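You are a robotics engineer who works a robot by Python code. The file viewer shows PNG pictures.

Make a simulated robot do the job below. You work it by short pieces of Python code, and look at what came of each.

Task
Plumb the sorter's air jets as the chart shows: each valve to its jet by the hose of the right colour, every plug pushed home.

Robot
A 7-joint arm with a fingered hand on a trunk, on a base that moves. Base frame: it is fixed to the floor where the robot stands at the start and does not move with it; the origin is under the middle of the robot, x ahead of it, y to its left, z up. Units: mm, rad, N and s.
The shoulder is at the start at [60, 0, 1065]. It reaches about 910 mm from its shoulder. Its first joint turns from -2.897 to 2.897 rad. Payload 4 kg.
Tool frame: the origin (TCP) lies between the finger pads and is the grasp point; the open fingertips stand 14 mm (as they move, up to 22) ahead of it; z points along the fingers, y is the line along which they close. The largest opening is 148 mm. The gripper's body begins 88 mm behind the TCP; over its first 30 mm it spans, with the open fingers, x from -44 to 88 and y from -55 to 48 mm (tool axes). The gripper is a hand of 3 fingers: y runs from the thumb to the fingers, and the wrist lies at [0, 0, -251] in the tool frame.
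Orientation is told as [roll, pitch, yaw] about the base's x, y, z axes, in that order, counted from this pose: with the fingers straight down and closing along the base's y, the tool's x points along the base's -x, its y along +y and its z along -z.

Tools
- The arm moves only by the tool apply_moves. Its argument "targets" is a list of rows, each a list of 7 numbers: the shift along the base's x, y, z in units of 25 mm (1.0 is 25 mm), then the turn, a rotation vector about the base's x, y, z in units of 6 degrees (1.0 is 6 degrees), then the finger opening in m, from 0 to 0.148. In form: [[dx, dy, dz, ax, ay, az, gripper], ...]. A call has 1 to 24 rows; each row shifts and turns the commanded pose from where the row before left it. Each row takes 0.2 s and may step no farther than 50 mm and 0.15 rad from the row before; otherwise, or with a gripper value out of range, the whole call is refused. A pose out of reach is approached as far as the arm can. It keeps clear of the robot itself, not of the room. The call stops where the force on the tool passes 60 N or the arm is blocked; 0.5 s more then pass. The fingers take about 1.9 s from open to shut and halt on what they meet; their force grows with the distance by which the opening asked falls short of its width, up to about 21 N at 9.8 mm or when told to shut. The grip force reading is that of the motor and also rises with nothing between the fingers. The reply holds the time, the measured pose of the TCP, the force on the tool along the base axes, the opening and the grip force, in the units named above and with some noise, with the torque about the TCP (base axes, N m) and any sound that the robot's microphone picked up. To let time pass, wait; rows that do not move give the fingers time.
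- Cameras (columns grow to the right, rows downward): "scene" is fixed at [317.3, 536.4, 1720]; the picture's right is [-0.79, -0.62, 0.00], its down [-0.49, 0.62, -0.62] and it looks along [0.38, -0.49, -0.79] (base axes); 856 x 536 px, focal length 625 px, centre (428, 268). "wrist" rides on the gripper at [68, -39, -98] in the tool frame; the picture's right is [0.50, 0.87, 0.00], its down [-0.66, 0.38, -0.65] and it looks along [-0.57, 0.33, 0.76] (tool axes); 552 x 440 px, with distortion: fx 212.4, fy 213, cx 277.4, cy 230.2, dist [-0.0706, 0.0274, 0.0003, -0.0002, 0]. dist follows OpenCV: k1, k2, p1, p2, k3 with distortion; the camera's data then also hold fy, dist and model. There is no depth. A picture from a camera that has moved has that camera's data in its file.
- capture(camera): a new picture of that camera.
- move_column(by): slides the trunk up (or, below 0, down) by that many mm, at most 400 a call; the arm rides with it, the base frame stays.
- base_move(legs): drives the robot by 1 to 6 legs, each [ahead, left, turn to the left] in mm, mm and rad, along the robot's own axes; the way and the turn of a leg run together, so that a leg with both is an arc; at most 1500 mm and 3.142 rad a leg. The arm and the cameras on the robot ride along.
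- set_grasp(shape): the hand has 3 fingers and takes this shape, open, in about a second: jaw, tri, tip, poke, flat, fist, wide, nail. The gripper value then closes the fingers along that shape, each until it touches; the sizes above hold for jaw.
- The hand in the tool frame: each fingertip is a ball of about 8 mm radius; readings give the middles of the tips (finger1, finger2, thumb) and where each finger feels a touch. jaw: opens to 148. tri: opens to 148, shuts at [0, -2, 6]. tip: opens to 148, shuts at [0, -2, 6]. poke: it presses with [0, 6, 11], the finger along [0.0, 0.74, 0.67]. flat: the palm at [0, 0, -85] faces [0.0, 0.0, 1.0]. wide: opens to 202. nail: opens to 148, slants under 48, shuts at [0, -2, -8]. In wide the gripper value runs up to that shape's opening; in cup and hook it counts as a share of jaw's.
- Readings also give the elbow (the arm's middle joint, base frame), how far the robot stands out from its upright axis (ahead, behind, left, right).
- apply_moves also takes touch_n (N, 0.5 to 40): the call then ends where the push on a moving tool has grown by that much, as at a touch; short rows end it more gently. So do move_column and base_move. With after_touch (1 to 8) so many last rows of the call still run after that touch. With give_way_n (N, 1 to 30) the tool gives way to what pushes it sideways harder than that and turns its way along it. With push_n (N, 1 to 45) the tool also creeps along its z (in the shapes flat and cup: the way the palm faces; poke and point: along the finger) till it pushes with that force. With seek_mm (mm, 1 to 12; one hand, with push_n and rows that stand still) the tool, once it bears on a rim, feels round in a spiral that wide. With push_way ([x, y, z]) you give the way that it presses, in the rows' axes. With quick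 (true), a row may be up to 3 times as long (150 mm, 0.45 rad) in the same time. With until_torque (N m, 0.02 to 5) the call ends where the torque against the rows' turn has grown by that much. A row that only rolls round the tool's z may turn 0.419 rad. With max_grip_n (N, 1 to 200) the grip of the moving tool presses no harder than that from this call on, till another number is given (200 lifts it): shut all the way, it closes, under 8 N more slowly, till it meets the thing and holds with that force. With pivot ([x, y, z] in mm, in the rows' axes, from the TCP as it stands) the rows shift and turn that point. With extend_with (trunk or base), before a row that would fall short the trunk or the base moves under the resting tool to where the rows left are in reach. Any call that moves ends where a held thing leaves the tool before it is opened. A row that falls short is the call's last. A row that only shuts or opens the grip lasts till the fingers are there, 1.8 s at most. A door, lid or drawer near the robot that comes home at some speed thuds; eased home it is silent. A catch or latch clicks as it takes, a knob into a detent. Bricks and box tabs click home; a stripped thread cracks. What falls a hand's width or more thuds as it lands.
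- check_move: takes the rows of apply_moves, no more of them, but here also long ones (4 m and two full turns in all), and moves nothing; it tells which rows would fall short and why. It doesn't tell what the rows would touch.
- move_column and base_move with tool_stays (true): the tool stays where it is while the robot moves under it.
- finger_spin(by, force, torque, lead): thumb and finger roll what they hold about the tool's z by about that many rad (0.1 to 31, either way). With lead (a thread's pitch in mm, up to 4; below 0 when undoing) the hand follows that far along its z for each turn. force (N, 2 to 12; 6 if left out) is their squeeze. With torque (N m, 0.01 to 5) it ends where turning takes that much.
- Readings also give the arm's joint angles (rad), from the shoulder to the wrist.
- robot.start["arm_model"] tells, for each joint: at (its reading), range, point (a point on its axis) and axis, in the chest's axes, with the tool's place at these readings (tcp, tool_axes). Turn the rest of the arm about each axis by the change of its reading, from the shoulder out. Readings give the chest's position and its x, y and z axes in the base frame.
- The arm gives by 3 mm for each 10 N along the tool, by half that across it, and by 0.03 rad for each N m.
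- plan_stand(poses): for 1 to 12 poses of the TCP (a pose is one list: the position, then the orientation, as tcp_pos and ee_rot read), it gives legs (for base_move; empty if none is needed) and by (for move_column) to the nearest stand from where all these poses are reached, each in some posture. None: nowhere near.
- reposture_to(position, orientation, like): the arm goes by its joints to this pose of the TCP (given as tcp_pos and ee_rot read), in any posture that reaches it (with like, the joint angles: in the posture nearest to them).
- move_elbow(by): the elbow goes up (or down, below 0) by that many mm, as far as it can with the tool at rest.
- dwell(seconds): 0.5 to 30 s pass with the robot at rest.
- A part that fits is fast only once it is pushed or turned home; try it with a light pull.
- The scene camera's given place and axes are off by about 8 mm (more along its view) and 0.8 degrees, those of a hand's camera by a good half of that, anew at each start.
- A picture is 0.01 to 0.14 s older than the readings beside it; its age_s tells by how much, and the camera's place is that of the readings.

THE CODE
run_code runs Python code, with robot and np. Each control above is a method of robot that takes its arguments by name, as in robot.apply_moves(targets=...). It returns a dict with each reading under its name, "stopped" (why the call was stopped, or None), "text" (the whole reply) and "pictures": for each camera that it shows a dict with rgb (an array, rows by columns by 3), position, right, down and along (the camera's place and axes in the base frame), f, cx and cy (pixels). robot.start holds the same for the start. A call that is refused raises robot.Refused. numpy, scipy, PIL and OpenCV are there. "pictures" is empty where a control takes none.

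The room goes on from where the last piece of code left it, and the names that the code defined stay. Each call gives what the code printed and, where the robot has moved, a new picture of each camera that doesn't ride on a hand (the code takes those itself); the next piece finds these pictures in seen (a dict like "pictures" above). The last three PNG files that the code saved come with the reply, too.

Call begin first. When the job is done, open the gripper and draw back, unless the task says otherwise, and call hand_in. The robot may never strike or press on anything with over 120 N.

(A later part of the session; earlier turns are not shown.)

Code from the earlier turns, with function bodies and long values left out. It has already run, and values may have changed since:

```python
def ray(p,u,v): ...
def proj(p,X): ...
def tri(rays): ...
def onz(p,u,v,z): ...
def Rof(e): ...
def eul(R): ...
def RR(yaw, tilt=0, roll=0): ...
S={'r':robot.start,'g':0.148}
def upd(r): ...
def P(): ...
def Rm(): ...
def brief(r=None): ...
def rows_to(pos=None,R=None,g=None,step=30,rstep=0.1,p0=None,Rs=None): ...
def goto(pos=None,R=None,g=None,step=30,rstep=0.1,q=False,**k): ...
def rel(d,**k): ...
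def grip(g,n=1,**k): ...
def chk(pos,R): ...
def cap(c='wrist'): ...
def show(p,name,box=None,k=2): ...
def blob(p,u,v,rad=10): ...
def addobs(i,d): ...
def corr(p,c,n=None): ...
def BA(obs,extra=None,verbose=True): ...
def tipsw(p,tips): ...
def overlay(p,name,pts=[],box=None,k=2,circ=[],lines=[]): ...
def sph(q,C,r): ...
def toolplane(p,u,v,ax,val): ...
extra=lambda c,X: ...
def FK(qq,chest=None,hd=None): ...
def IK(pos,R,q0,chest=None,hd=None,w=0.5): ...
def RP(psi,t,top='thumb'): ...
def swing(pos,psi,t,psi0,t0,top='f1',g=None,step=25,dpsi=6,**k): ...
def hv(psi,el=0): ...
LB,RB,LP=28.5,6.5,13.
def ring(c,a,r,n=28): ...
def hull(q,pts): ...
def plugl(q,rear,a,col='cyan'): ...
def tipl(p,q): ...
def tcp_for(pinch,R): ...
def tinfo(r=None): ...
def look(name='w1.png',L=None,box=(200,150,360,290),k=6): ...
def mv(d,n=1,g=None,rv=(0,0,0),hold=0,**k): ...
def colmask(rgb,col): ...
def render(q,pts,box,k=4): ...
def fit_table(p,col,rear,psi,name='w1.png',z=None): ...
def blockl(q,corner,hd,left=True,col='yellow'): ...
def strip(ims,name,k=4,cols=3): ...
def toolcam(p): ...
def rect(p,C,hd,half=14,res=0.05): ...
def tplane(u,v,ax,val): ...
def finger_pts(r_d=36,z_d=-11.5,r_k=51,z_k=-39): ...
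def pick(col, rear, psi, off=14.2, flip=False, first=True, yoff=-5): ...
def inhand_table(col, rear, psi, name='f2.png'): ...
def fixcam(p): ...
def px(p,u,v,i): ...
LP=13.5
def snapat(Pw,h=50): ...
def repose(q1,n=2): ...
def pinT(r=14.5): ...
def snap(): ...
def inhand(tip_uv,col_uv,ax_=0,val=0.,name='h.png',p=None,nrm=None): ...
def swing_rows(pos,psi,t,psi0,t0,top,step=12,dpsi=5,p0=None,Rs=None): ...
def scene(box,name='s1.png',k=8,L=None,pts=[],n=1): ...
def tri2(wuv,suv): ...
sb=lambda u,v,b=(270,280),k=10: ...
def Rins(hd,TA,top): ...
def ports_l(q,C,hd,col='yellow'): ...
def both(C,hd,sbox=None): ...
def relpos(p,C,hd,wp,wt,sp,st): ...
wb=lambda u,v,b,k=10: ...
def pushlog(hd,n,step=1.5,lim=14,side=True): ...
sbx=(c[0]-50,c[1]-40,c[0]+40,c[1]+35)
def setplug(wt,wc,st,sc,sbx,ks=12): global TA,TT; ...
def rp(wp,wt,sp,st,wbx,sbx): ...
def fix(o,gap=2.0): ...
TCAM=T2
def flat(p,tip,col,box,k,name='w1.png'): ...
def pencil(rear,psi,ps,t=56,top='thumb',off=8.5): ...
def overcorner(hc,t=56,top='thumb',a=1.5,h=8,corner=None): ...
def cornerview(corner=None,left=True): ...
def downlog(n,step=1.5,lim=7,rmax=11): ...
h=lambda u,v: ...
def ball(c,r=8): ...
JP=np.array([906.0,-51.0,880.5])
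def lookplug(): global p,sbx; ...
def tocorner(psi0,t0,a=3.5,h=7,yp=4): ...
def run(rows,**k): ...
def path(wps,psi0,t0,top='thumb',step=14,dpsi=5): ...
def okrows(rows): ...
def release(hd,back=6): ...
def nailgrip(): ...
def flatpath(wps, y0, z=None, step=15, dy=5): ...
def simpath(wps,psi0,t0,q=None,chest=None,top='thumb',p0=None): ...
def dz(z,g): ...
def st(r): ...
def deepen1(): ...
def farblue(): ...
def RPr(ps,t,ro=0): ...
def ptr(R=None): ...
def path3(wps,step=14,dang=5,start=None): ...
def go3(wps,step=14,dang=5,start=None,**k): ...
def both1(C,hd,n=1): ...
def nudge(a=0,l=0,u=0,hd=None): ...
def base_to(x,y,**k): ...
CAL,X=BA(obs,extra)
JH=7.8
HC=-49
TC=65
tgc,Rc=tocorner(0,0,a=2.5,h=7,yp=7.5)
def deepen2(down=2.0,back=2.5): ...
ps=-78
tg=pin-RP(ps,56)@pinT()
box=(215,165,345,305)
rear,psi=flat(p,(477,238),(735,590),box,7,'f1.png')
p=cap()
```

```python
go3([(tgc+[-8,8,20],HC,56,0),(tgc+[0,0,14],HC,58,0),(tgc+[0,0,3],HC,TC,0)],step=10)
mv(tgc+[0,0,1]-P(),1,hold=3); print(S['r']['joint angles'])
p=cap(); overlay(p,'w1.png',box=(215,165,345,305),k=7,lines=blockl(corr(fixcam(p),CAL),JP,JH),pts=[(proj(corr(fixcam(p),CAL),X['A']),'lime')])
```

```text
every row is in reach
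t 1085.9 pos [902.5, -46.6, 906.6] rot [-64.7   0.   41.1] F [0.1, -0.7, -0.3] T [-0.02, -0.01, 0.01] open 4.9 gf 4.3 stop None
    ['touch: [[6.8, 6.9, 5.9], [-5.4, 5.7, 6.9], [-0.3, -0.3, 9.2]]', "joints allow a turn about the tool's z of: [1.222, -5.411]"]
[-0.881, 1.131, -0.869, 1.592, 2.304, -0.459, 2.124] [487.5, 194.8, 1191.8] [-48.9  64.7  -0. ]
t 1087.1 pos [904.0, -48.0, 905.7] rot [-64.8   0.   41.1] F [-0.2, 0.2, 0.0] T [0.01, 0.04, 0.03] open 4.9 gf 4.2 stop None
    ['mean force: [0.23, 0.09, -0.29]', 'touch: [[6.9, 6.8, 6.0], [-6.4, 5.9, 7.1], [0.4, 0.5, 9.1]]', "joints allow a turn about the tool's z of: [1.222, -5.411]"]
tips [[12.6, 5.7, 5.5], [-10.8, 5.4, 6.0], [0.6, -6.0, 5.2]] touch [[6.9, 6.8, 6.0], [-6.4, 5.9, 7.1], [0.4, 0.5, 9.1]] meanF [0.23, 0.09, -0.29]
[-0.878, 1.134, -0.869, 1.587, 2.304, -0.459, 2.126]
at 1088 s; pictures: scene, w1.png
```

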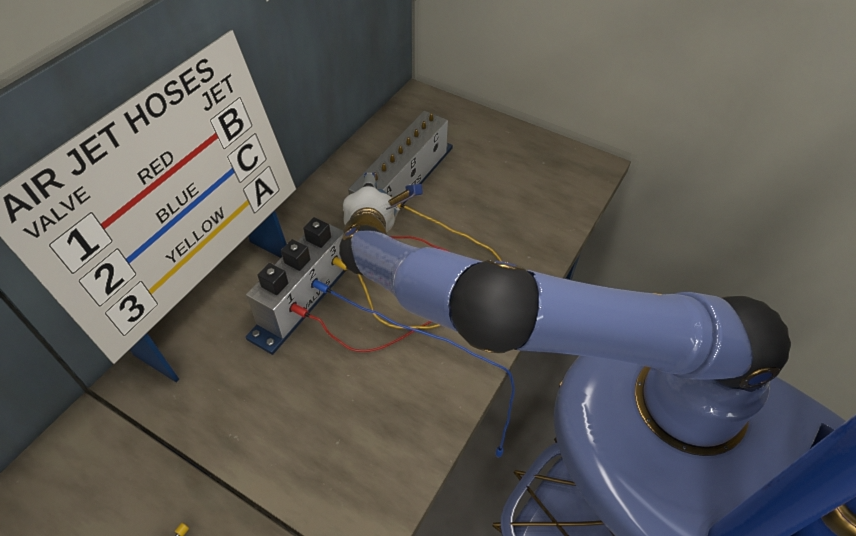

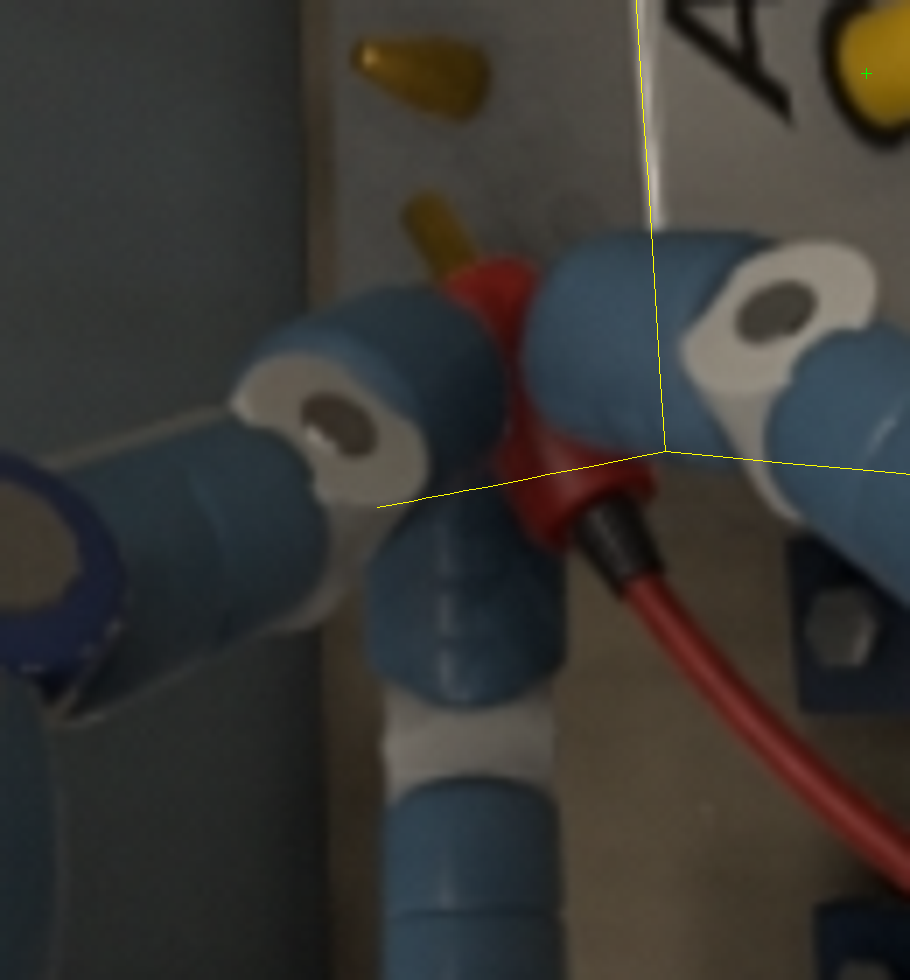

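```python
mv(tgc-P(),1,hold=2)
deepen1()
```

```text
t 1091.4 pos [901.5, -50.1, 905.5] rot [-64.8   0.   41.1] F [0.7, -1.1, -1.1] T [-0.01, 0.0, -0.03] open 4.8 gf 4.2 stop None
    ['mean force: [-0.32, -0.2, -0.3]', 'touch: [[7.0, 6.9, 6.8], [-5.4, 6.4, 7.2], [0.1, 0.7, 8.1]]', "joints allow a turn about the tool's z of: [1.222, -5.411]"]
tips [[13.3, 5.6, 6.5], [-10.8, 5.4, 6.0], [0.6, -6.0, 5.2]] touch [[7.0, 6.9, 6.8], [-5.4, 6.4, 7.2], [0.1, 0.7, 8.1]] meanF [-0.32, -0.2, -0.3]
[901.1, -47.9, 900.4] F [0.0, 0.2, 0.5] op 4.7 gf 4.1 [[13.5, 4.4, 6.1], [-11.3, 3.3, 6.4], [0.6, -6.0, 5.2]] [[7.3, 6.0, 6.0], [-6.4, 6.1, 6.5], [-0.1, 0.0, 8.4]] STOP
[903.1, -49.7, 896.5] F [-0.74, 0.87, 3.99] op 10.6 gf 0.0 [[14.8, 7.0, 6.6], [-13.5, 4.8, 5.7], [0.3, -9.7, 5.0]] [[8.0, 4.8, 4.8], [-8.2, 7.9, 12.8], [1.7, -3.8, 8.2]] None
[901.3, -48.1, 893.8] F [-1.3, 0.48, 4.43] op 10.4 gf 0.0 [[13.4, 6.2, 6.0], [-13.5, 6.4, 7.5], [-0.5, -11.7, 5.5]] [[8.3, 4.0, 5.1], None, [0.6, -6.0, 7.9]] None
[901.1, -48.5, 893.5] F [-1.34, 0.21, 4.41] op 13.0 gf 0.0 [[13.4, 6.2, 6.0], [-14.6, 6.1, 5.2], [-0.3, -11.1, 5.3]] [[6.7, 3.7, 4.9], None, [0.2, -6.4, 8.4]] None
[901.1, -48.0, 894.0] F [-0.47, 1.13, 3.64] op 11.1 gf 6.1 [[12.0, 5.6, 6.2], [-12.2, 5.6, 5.1], [0.2, -12.6, 5.8]] [[7.2, 4.0, 4.8], [-8.4, 5.1, 7.4], [0.5, -7.0, 8.2]] None
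at 1105 s; pictures: scene, w1.png
```

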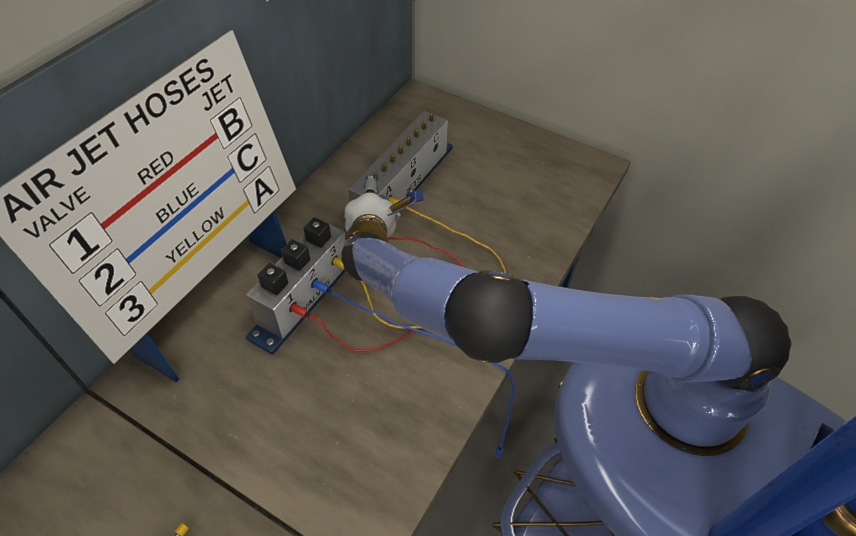

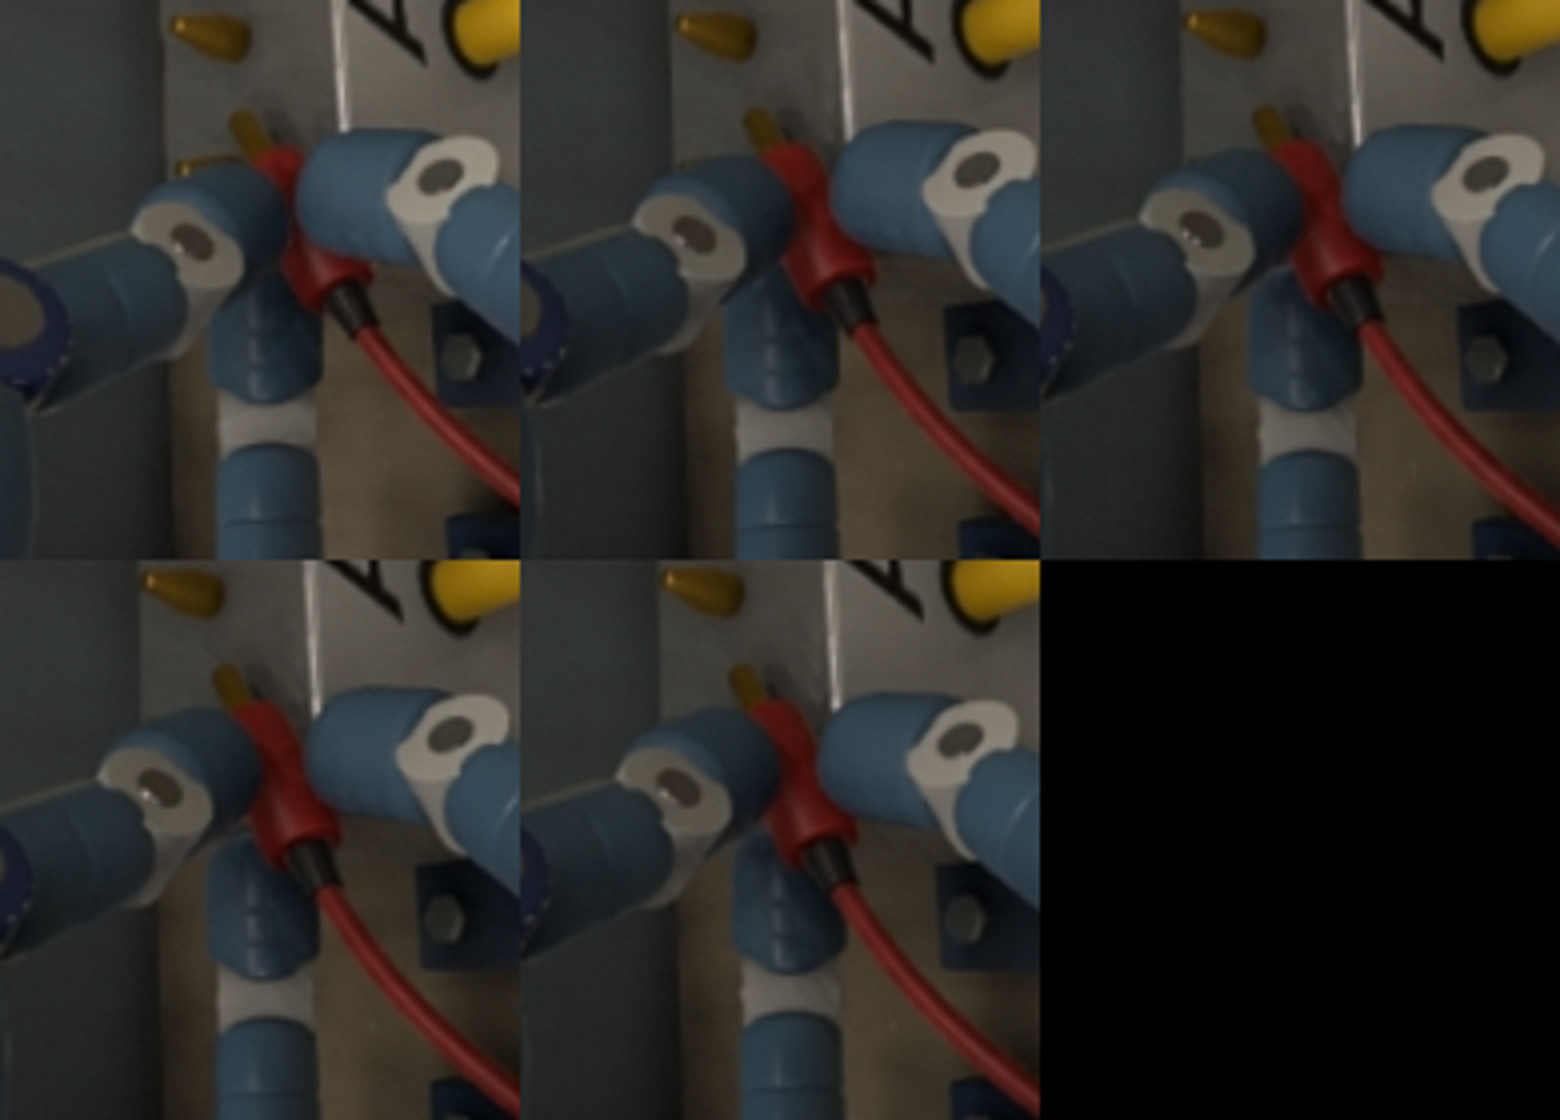

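```python
deepen2()
```

```text
[900.3, -45.7, 892.2] F [-0.35, 1.32, 6.85] op 11.8 gf 5.7 [[13.4, 3.1, 5.8], [-12.0, 4.3, 4.6], [0.5, -12.5, 4.9]] [[6.8, 3.0, 5.3], [-5.8, 3.0, 5.6], [0.6, -7.2, 7.3]] None
[900.8, -46.1, 889.6] F [-0.9, 0.51, 3.51] op 17.8 gf 0.0 [[15.2, 6.1, 6.0], [-16.0, 5.9, 5.1], [0.3, -16.3, 5.2]] [None, None, [-0.6, -11.1, 8.2]] None
[900.6, -46.3, 888.3] F [-0.11, 0.32, 2.74] op 12.7 gf 5.6 [[9.5, 4.8, 4.8], [-9.6, 5.0, 6.2], [0.2, -16.5, 6.7]] [[6.0, 2.8, 4.1], [-5.0, 1.8, 5.0], [0.4, -12.1, 8.1]] None
[897.7, -42.2, 893.7] F [-0.13, 0.16, 0.08] op 12.6 gf 5.9 [[9.5, 4.8, 4.8], [-9.6, 4.8, 5.1], [0.2, -16.5, 6.7]] [[6.1, 1.3, 4.0], [-6.6, 1.9, 3.9], [0.0, -11.0, 7.4]] None
[897.8, -42.2, 893.7] F [-0.07, 0.16, -0.18] op 12.9 gf 14.1 [[8.6, 4.0, 4.4], [-8.8, 4.3, 5.7], [0.7, -15.8, 5.9]] [[5.9, 1.2, 3.3], [-5.5, 0.9, 4.2], [-0.6, -10.1, 7.0]] None
at 1120 s; pictures: scene, w1.png
```

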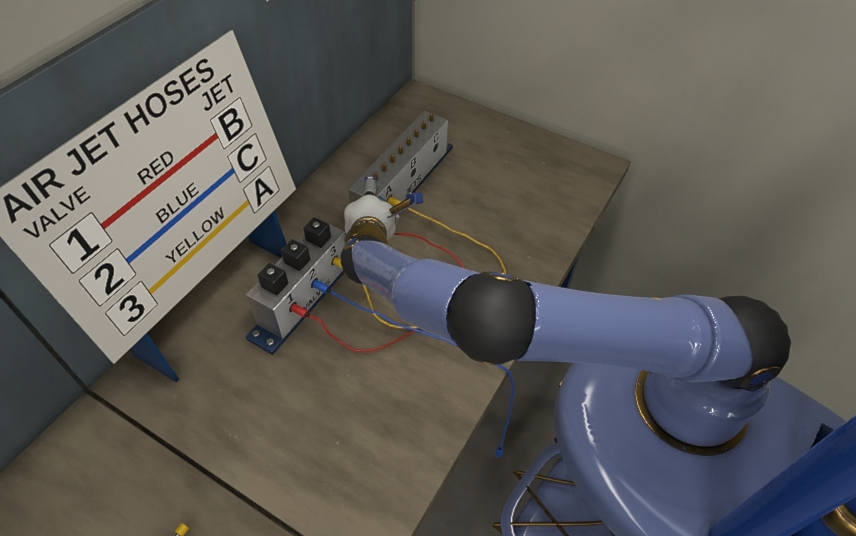

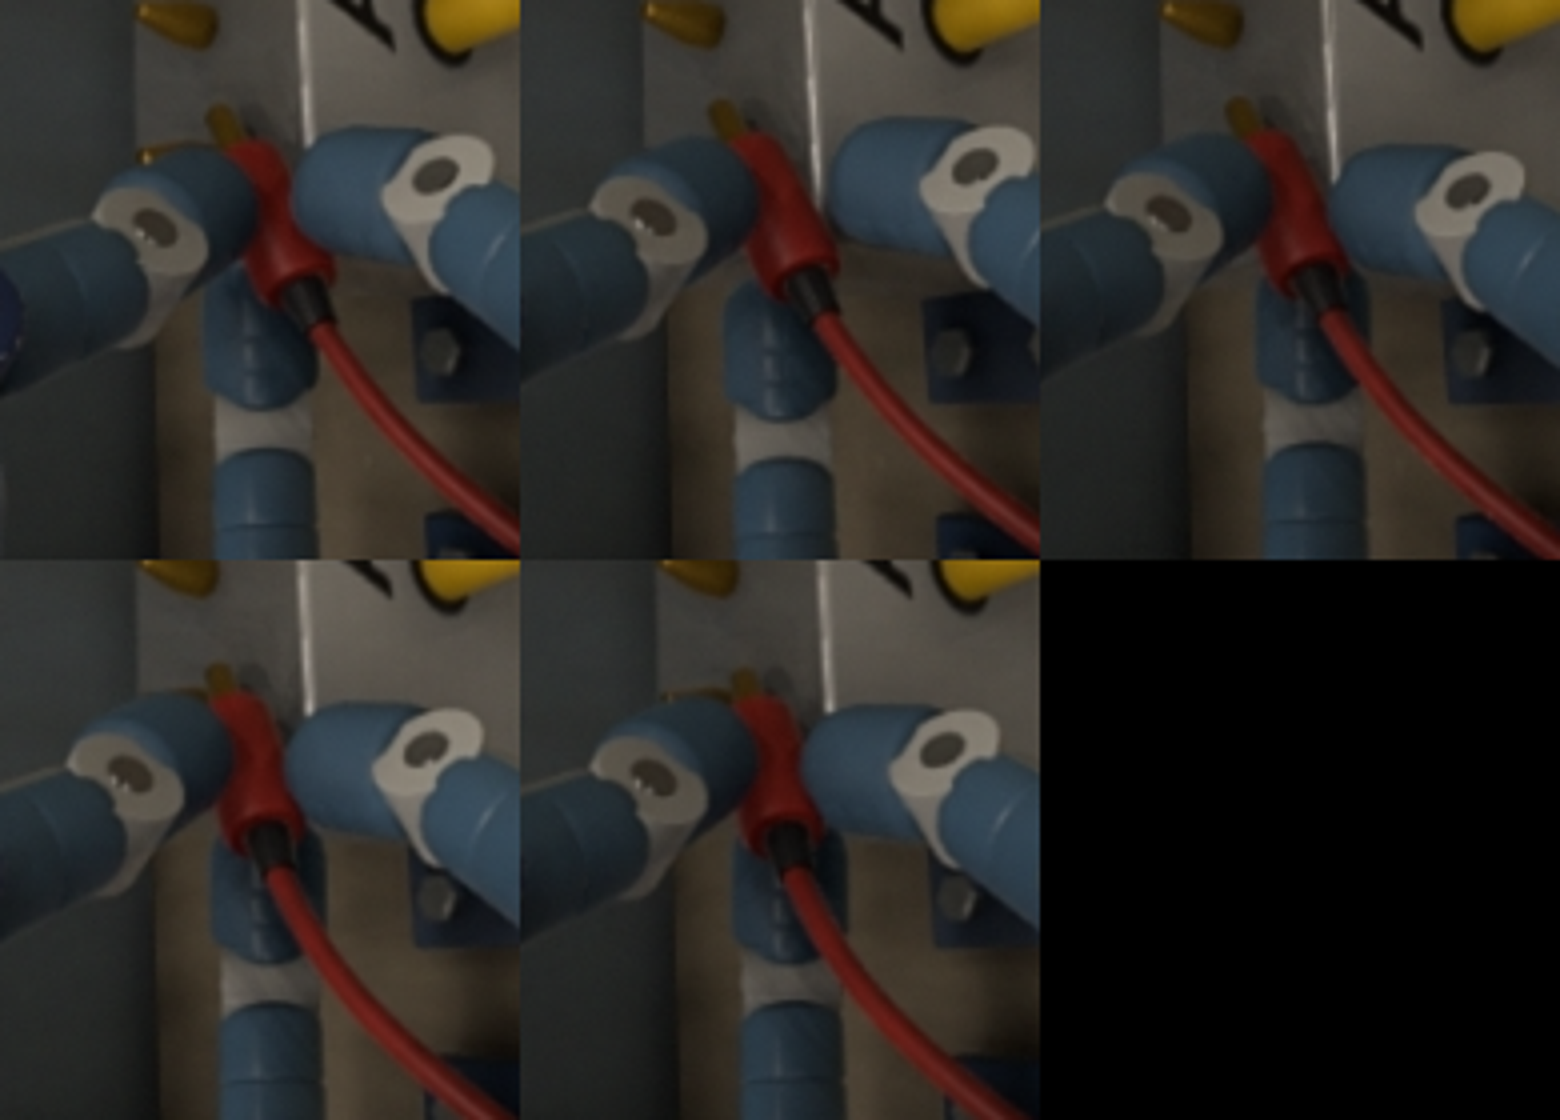

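```python
C=X['B']; HD=JH
wps=[((890,-36,918),-49,58,0),((868,-50,930),-42,52,0),((845,-130,935),-18,55,0),((840,-195,895),7.8,70,0),(C-65*hv(7.8)+[0,0,5],7.8,78,0)]
simpath([(a,b,c) for a,b,c,d in wps],-49,65)
rows=path3(wps); print(okrows(rows))
go3(wps[:2],max_grip_n=9)
go3(wps[2:4])
scene((300,100,600,330),k=4)
```

```text
[890 -36 918] -49 58 [-0.83  0.98 -0.77  1.62  2.36 -0.49  1.97] 0.0
[868 -50 930] -42 52 [-0.82  0.83 -0.78  1.8   2.28 -0.31  1.88] 0.0
[ 845 -130  935] -18 55 [-0.89  1.1  -1.3   2.13  2.43  0.69  1.57] 0.0
[ 840 -195  895] 7.8 70 [-0.41  1.39 -1.18  2.07  2.77  1.59  1.11] 0.0
[ 860. -198.  846.] 7.8 78 [-0.2   1.34 -0.84  1.93  2.86  1.58  0.79] 0.0
every row is in reach
True
every row is in reach
t 1125.2 pos [868.3, -48.7, 932.3] rot [-51.9   0.2  48. ] F [-0.3, 0.1, 0.2] T [-0.04, -0.01, 0.0] open 11.5 gf 9.1 stop None
    ['touch: [[4.8, 1.6, 4.9], [-6.5, 0.9, 4.9], [-0.1, -12.1, 7.1]]', "joints allow a turn about the tool's z of: [1.571, -5.061]"]
[-0.806, 0.819, -0.761, 1.785, 2.276, -0.332, 1.873] [467.1, 139.2, 1280.4] [-42.2  51.9  -0.3]
every row is in reach
t 1129.1 pos [840.0, -198.6, 892.9] rot [-70.3   0.   97.9] F [-0.2, 0.2, 0.1] T [0.01, 0.02, -0.01] open 11.3 gf 9.4 stop None
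    ['touch: [[5.5, 3.0, 4.8], [-5.8, 1.5, 5.5], [-0.5, -8.8, 6.8]]', "joints allow a turn about the tool's z of: [4.014, -4.189]"]
[-0.403, 1.4, -1.189, 2.061, 2.772, 1.604, 1.114] [589.1, 67.1, 1107.9] [ 7.9 70.3  0. ]
at 1130 s; pictures: scene, s1.png
```

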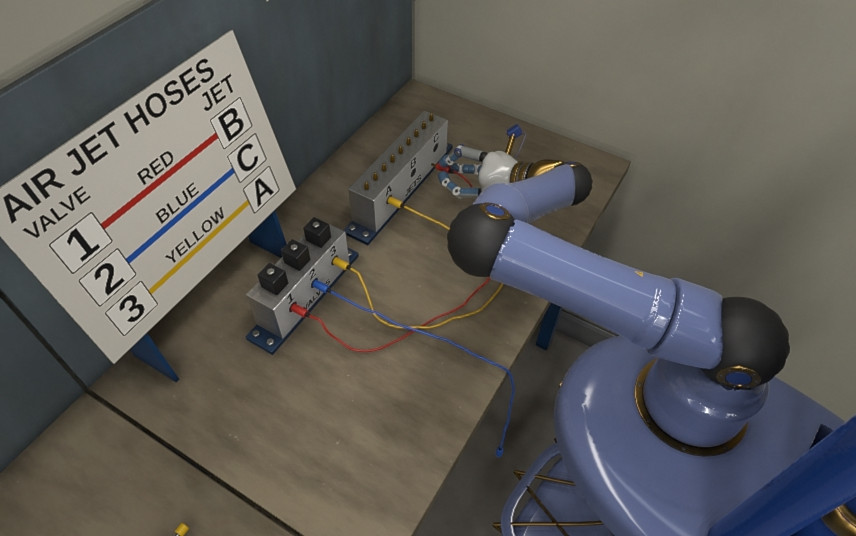

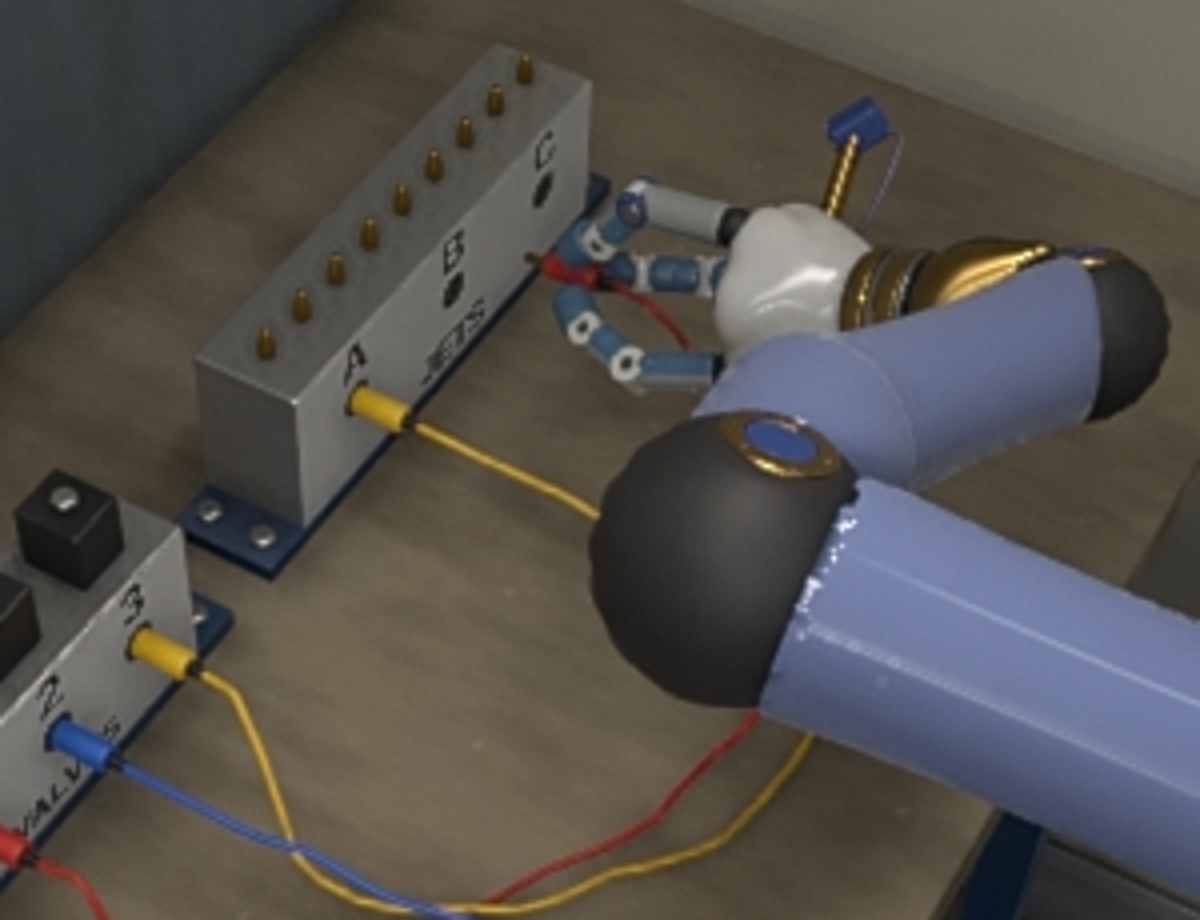

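```python
go3(wps[4:])
r=run([dz(0,0)]*4,max_grip_n=14); st(r)
lookplug()
```

```text
every row is in reach
t 1134.4 pos [859.5, -196.3, 847.5] rot [-78.1  -0.2  97.8] F [0.0, 1.4, -0.3] T [0.0, 0.01, -0.01] open 12.0 gf 9.2 stop None
    ['touch: [[4.9, 3.1, 4.5], [-6.1, 2.8, 5.2], [-0.2, -8.8, 6.2]]', "joints allow a turn about the tool's z of: [4.538, -3.665]"]
[-0.208, 1.349, -0.845, 1.932, 2.873, 1.585, 0.798] [597.9, 9.3, 1122.3] [ 7.8 78.1  0.2]
[859.5, -196.2, 847.2] F [-0.05, 0.06, -0.24] op 11.7 gf 14.4 [[8.8, 6.0, 5.8], [-10.2, 5.3, 6.0], [-0.1, -12.2, 4.5]] [[5.5, 2.4, 4.9], [-6.6, 2.8, 5.0], [-0.3, -8.7, 5.7]] None
(np.int64(392), np.int64(143), np.int64(472), np.int64(223))
at 1138 s; pictures: scene, w1.png, s1.png
```

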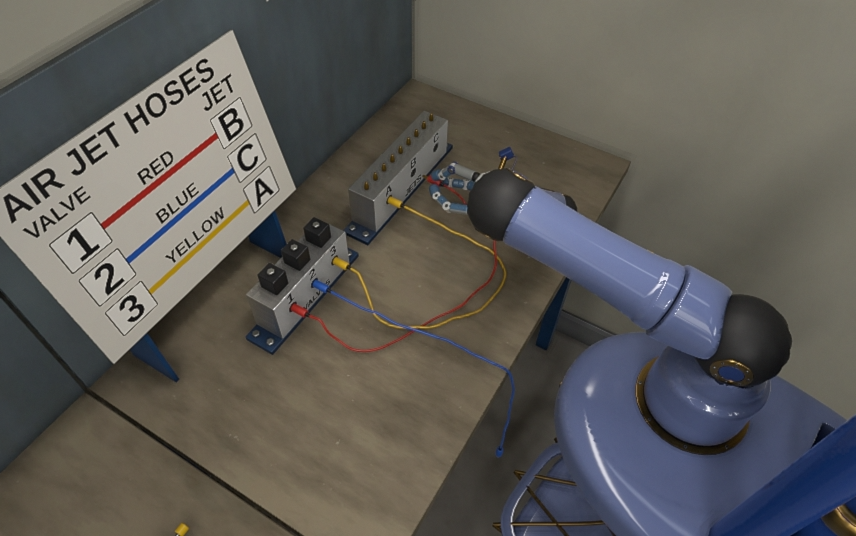

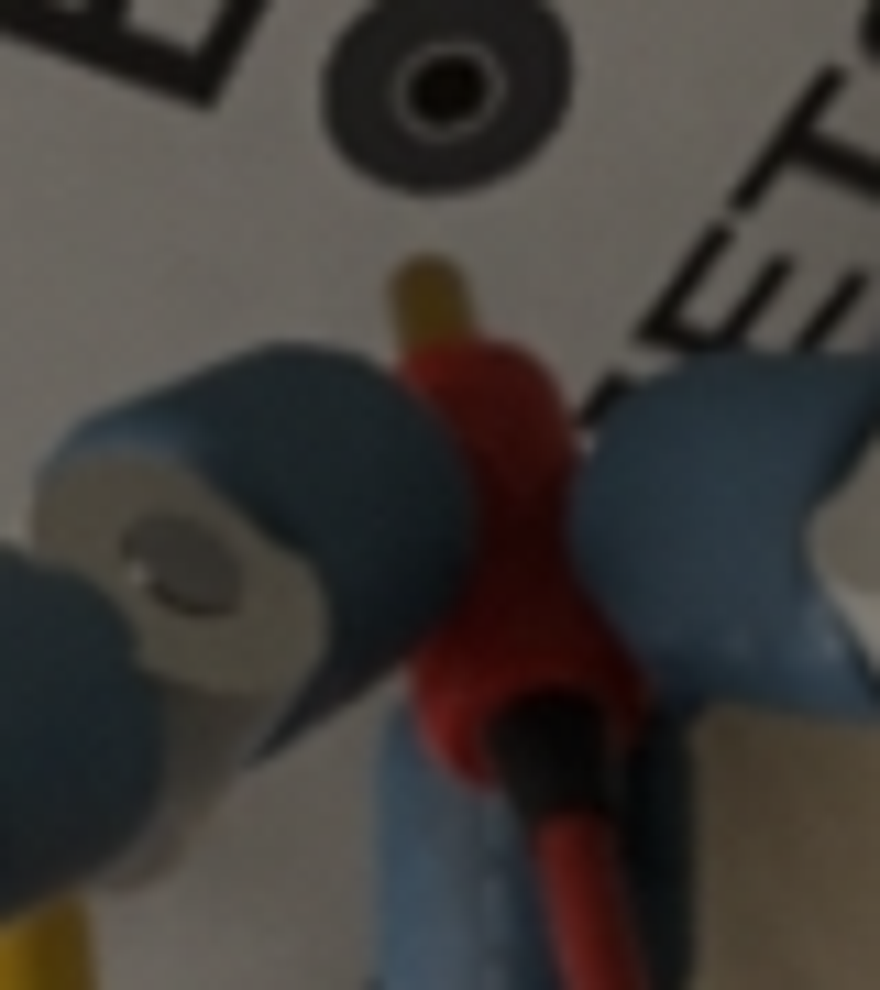

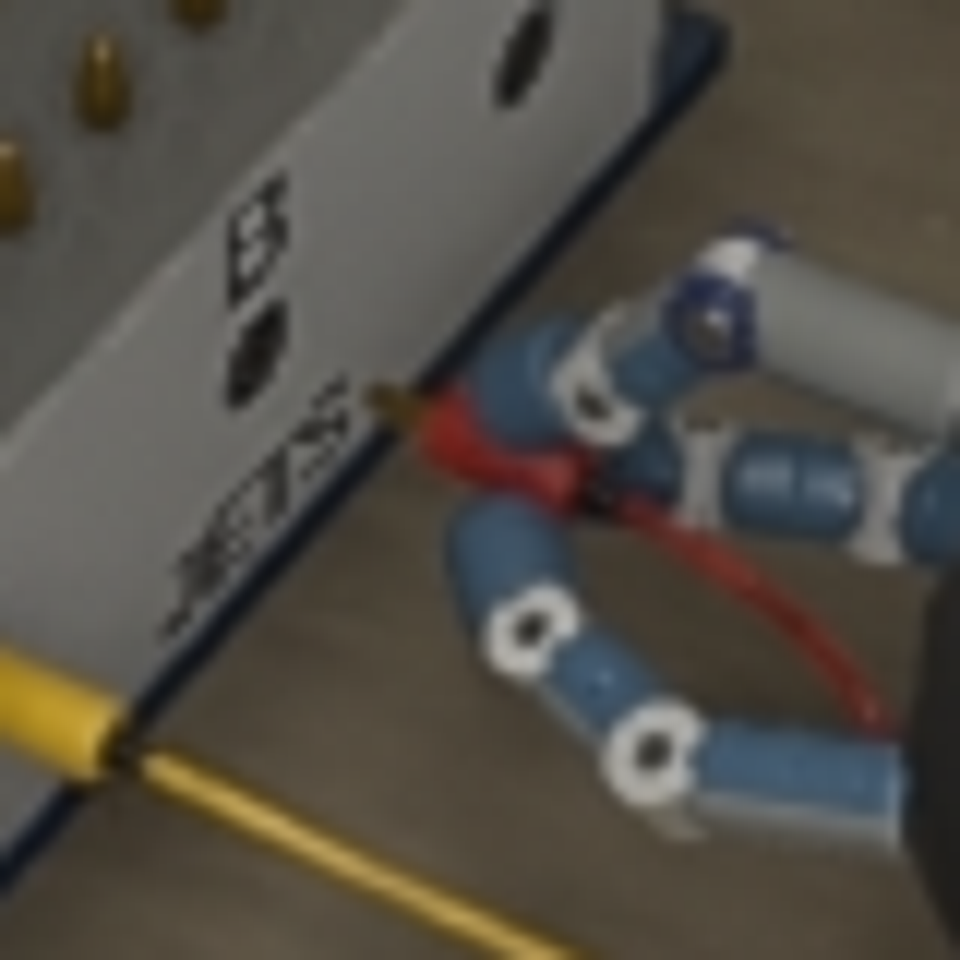

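```python
wt,wc,st_,sc=(423,283),(570,830),(370,393),(618,505)
t,e1=tri2(wb(*wt,(235,170),11),wb(*st_,sbx,12)); c,e2=tri2(wb(*wc,(235,170),11),wb(*sc,sbx,12))
a=(t-c)/np.linalg.norm(t-c); print(t,c,e1,e2,np.linalg.norm(t-c),a)
TT=t+0.5*a; TA=a
overlay(p,'h.png',lines=plugl(TCAM,TT-(LB+LP)*a,a),box=(215,165,345,305),k=7)
Ri=Rins(HD,TA,'thumb'); tg=C-8*hv(HD)-Ri@TT; print(tg,ptr(Ri))
print(robot.check_move(targets=rows_to(tg,Ri)+[[*map(float,24*hv(HD)/25),0,0,0,0]])['text'])
r=run([dz(0,0)]*3,max_grip_n=9); st(r)
```

```text
[-1.51 -7.84 39.48] [-2.27  2.72 -8.19] 0.3 0.6 48.830300842252186 [ 0.02 -0.22  0.98]
[ 876.5  -197.64  842.3 ] (np.float64(8.671907034360002), np.float64(77.51090742095556), np.float64(-0.059484177534387894))
every row is in reach
fingertips at the last pose, as now bent (base frame): [[907.0, -203.0, 835.0], [903.0, -184.0, 835.0], [909.0, -193.0, 855.0]]
[859.5, -196.2, 847.2] F [0.11, 0.0, 0.24] op 12.0 gf 9.3 [[9.2, 4.6, 4.3], [-9.5, 5.4, 4.6], [0.0, -15.0, 6.1]] [[5.2, 2.3, 5.2], [-6.1, 1.6, 4.9], [-0.5, -9.2, 5.7]] None
at 1143 s; pictures: scene, h.png
```

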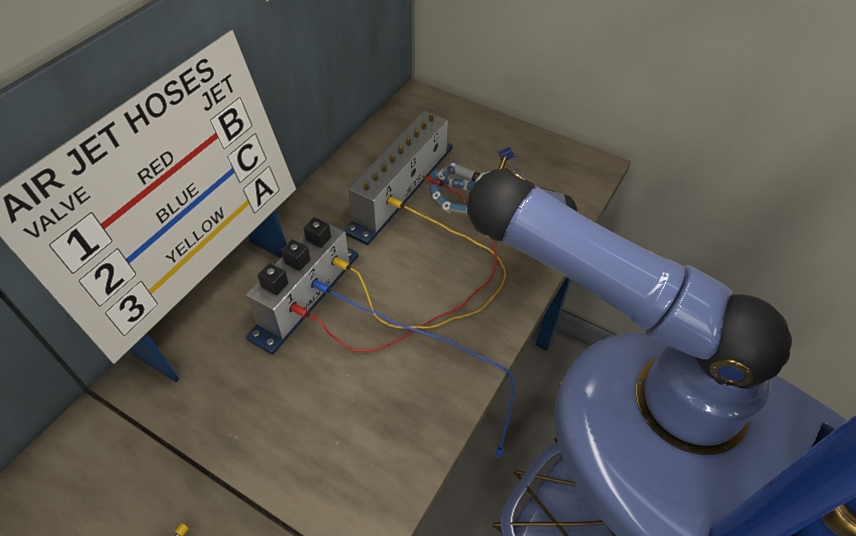

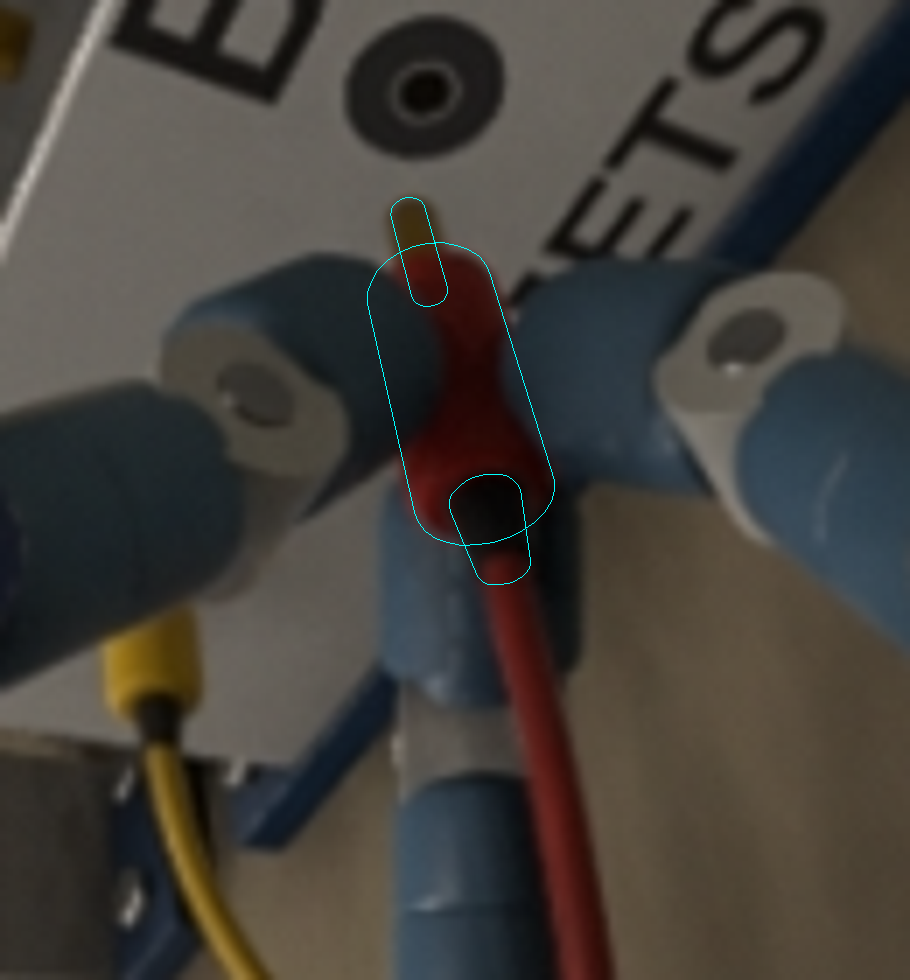

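```python
TA=np.array([0.0,-0.21,0.978]); TA/=np.linalg.norm(TA)
Ri=Rins(HD,TA,'thumb'); tg=C-8*hv(HD)-Ri@TT
goto(tg,Ri,step=8,rstep=.03,touch_n=4); mv([0,0,0],3); print(S['r']['joint angles'])
p=both(C,HD)
```

```text
t 1147.0 pos [875.5, -194.7, 841.7] rot [-77.6  -0.1  97.7] F [0.1, -1.1, -0.1] T [0.02, -0.02, -0.04] open 12.2 gf 8.7 stop None
    ['touch: [[4.2, 1.2, 4.7], [-6.3, 1.7, 5.9], [-0.4, -8.1, 6.2]]', "joints allow a turn about the tool's z of: [4.538, -3.665]"]
t 1148.0 pos [875.4, -194.8, 841.9] rot [-77.6  -0.1  97.7] F [0.3, 0.0, -0.2] T [0.03, 0.03, 0.01] open 12.3 gf 9.7 stop None
    ['mean force: [-0.21, 0.24, -0.13]', 'touch: [[4.4, 1.5, 4.2], [-5.9, 2.7, 5.3], [-0.3, -9.5, 5.9]]', "joints allow a turn about the tool's z of: [4.538, -3.665]"]
tips [[9.4, 5.0, 5.5], [-9.5, 5.4, 4.6], [0.0, -15.0, 6.1]] touch [[4.4, 1.5, 4.2], [-5.9, 2.7, 5.3], [-0.3, -9.5, 5.9]] meanF [-0.21, 0.24, -0.13]
[-0.148, 1.3, -0.764, 1.871, 2.82, 1.501, 0.726]
tip rel port: ahead -8.7 left 2.3 up -0.3 axis [ 7.69 -0.25]
wbox (np.int64(227), np.int64(154), np.int64(317), np.int64(254))
sbox (np.int64(392), np.int64(146), np.int64(462), np.int64(206))
at 1151 s; pictures: scene, w1.png, s1.png
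```

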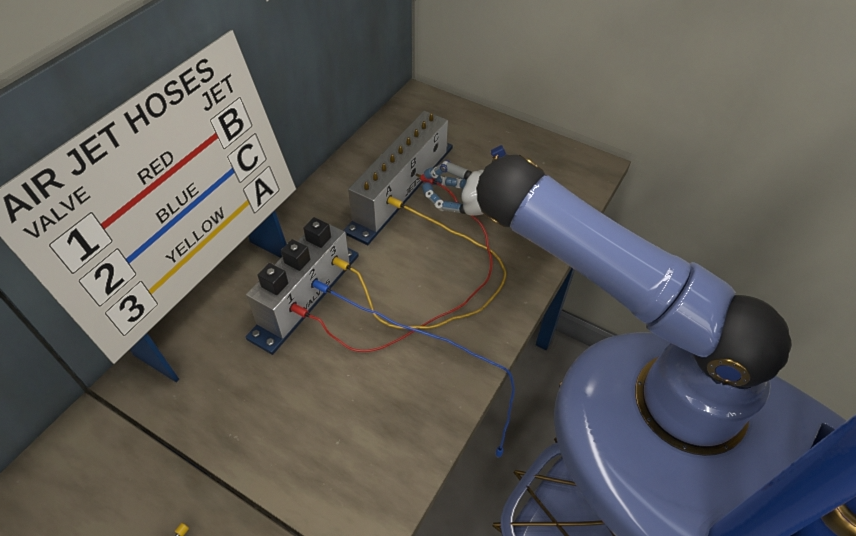

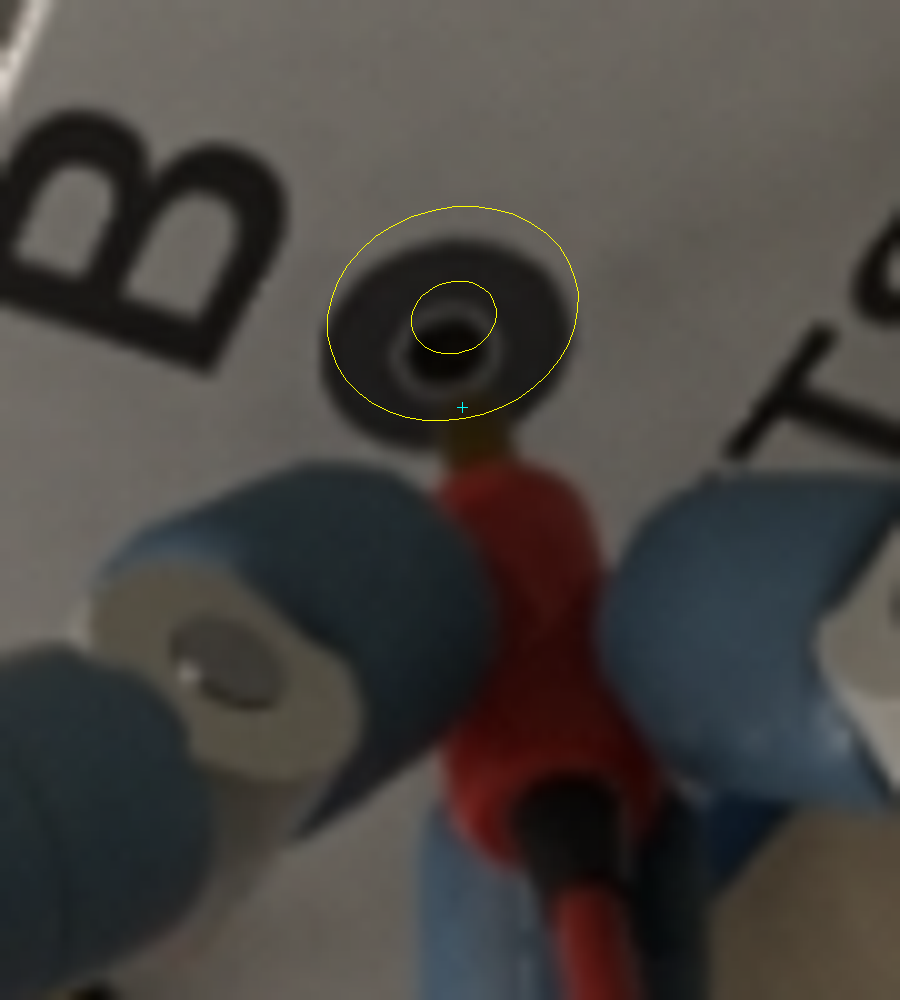

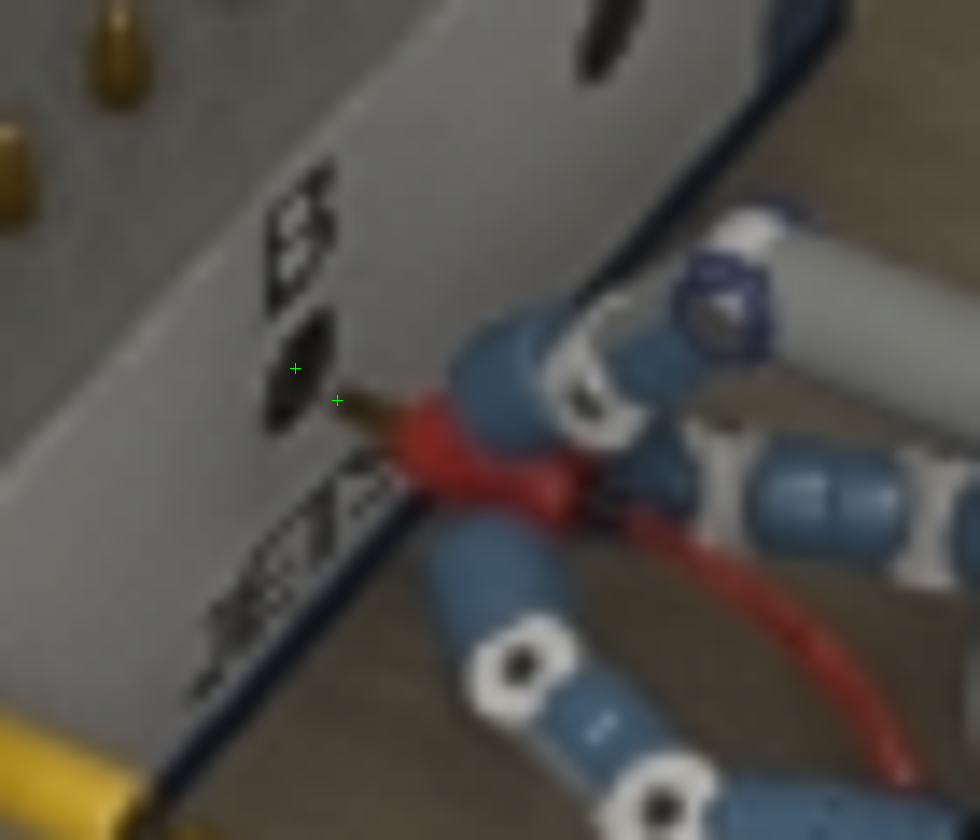

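```python
o=rp((447,348),(467,410),(298,372),(338,400),(227,154),(392,146))
fix(o,2.5); print(S['r']['joint angles'])
p=both1(C,HD)
```

```text
tip rel port (ahead,left,up) [-7.08  0.65 -0.86] [0.2, 0.2, 0.2, 0.5]
t 1154.5 pos [881.7, -197.4, 842.1] rot [-77.6   0.1  97.7] F [0.4, 1.0, -0.1] T [0.0, -0.03, -0.05] open 11.8 gf 8.9 stop None
    ['mean force: [0.27, -0.12, -0.48]', 'touch: [[4.3, 2.5, 5.2], [-5.6, 2.0, 5.3], [0.1, -9.9, 6.5]]', "joints allow a turn about the tool's z of: [4.538, -3.84]"]
tips [[9.4, 5.0, 5.5], [-9.5, 5.4, 4.6], [-0.6, -14.7, 5.8]] touch [[4.3, 2.5, 5.2], [-5.6, 2.0, 5.3], [0.1, -9.9, 6.5]] meanF [0.27, -0.12, -0.48]
[-0.105, 1.262, -0.712, 1.857, 2.782, 1.47, 0.677]
wbox (np.int64(227), np.int64(154), np.int64(317), np.int64(254))
sbox (np.int64(392), np.int64(146), np.int64(462), np.int64(206))
at 1156 s; pictures: scene, w1.png, s1.png
```

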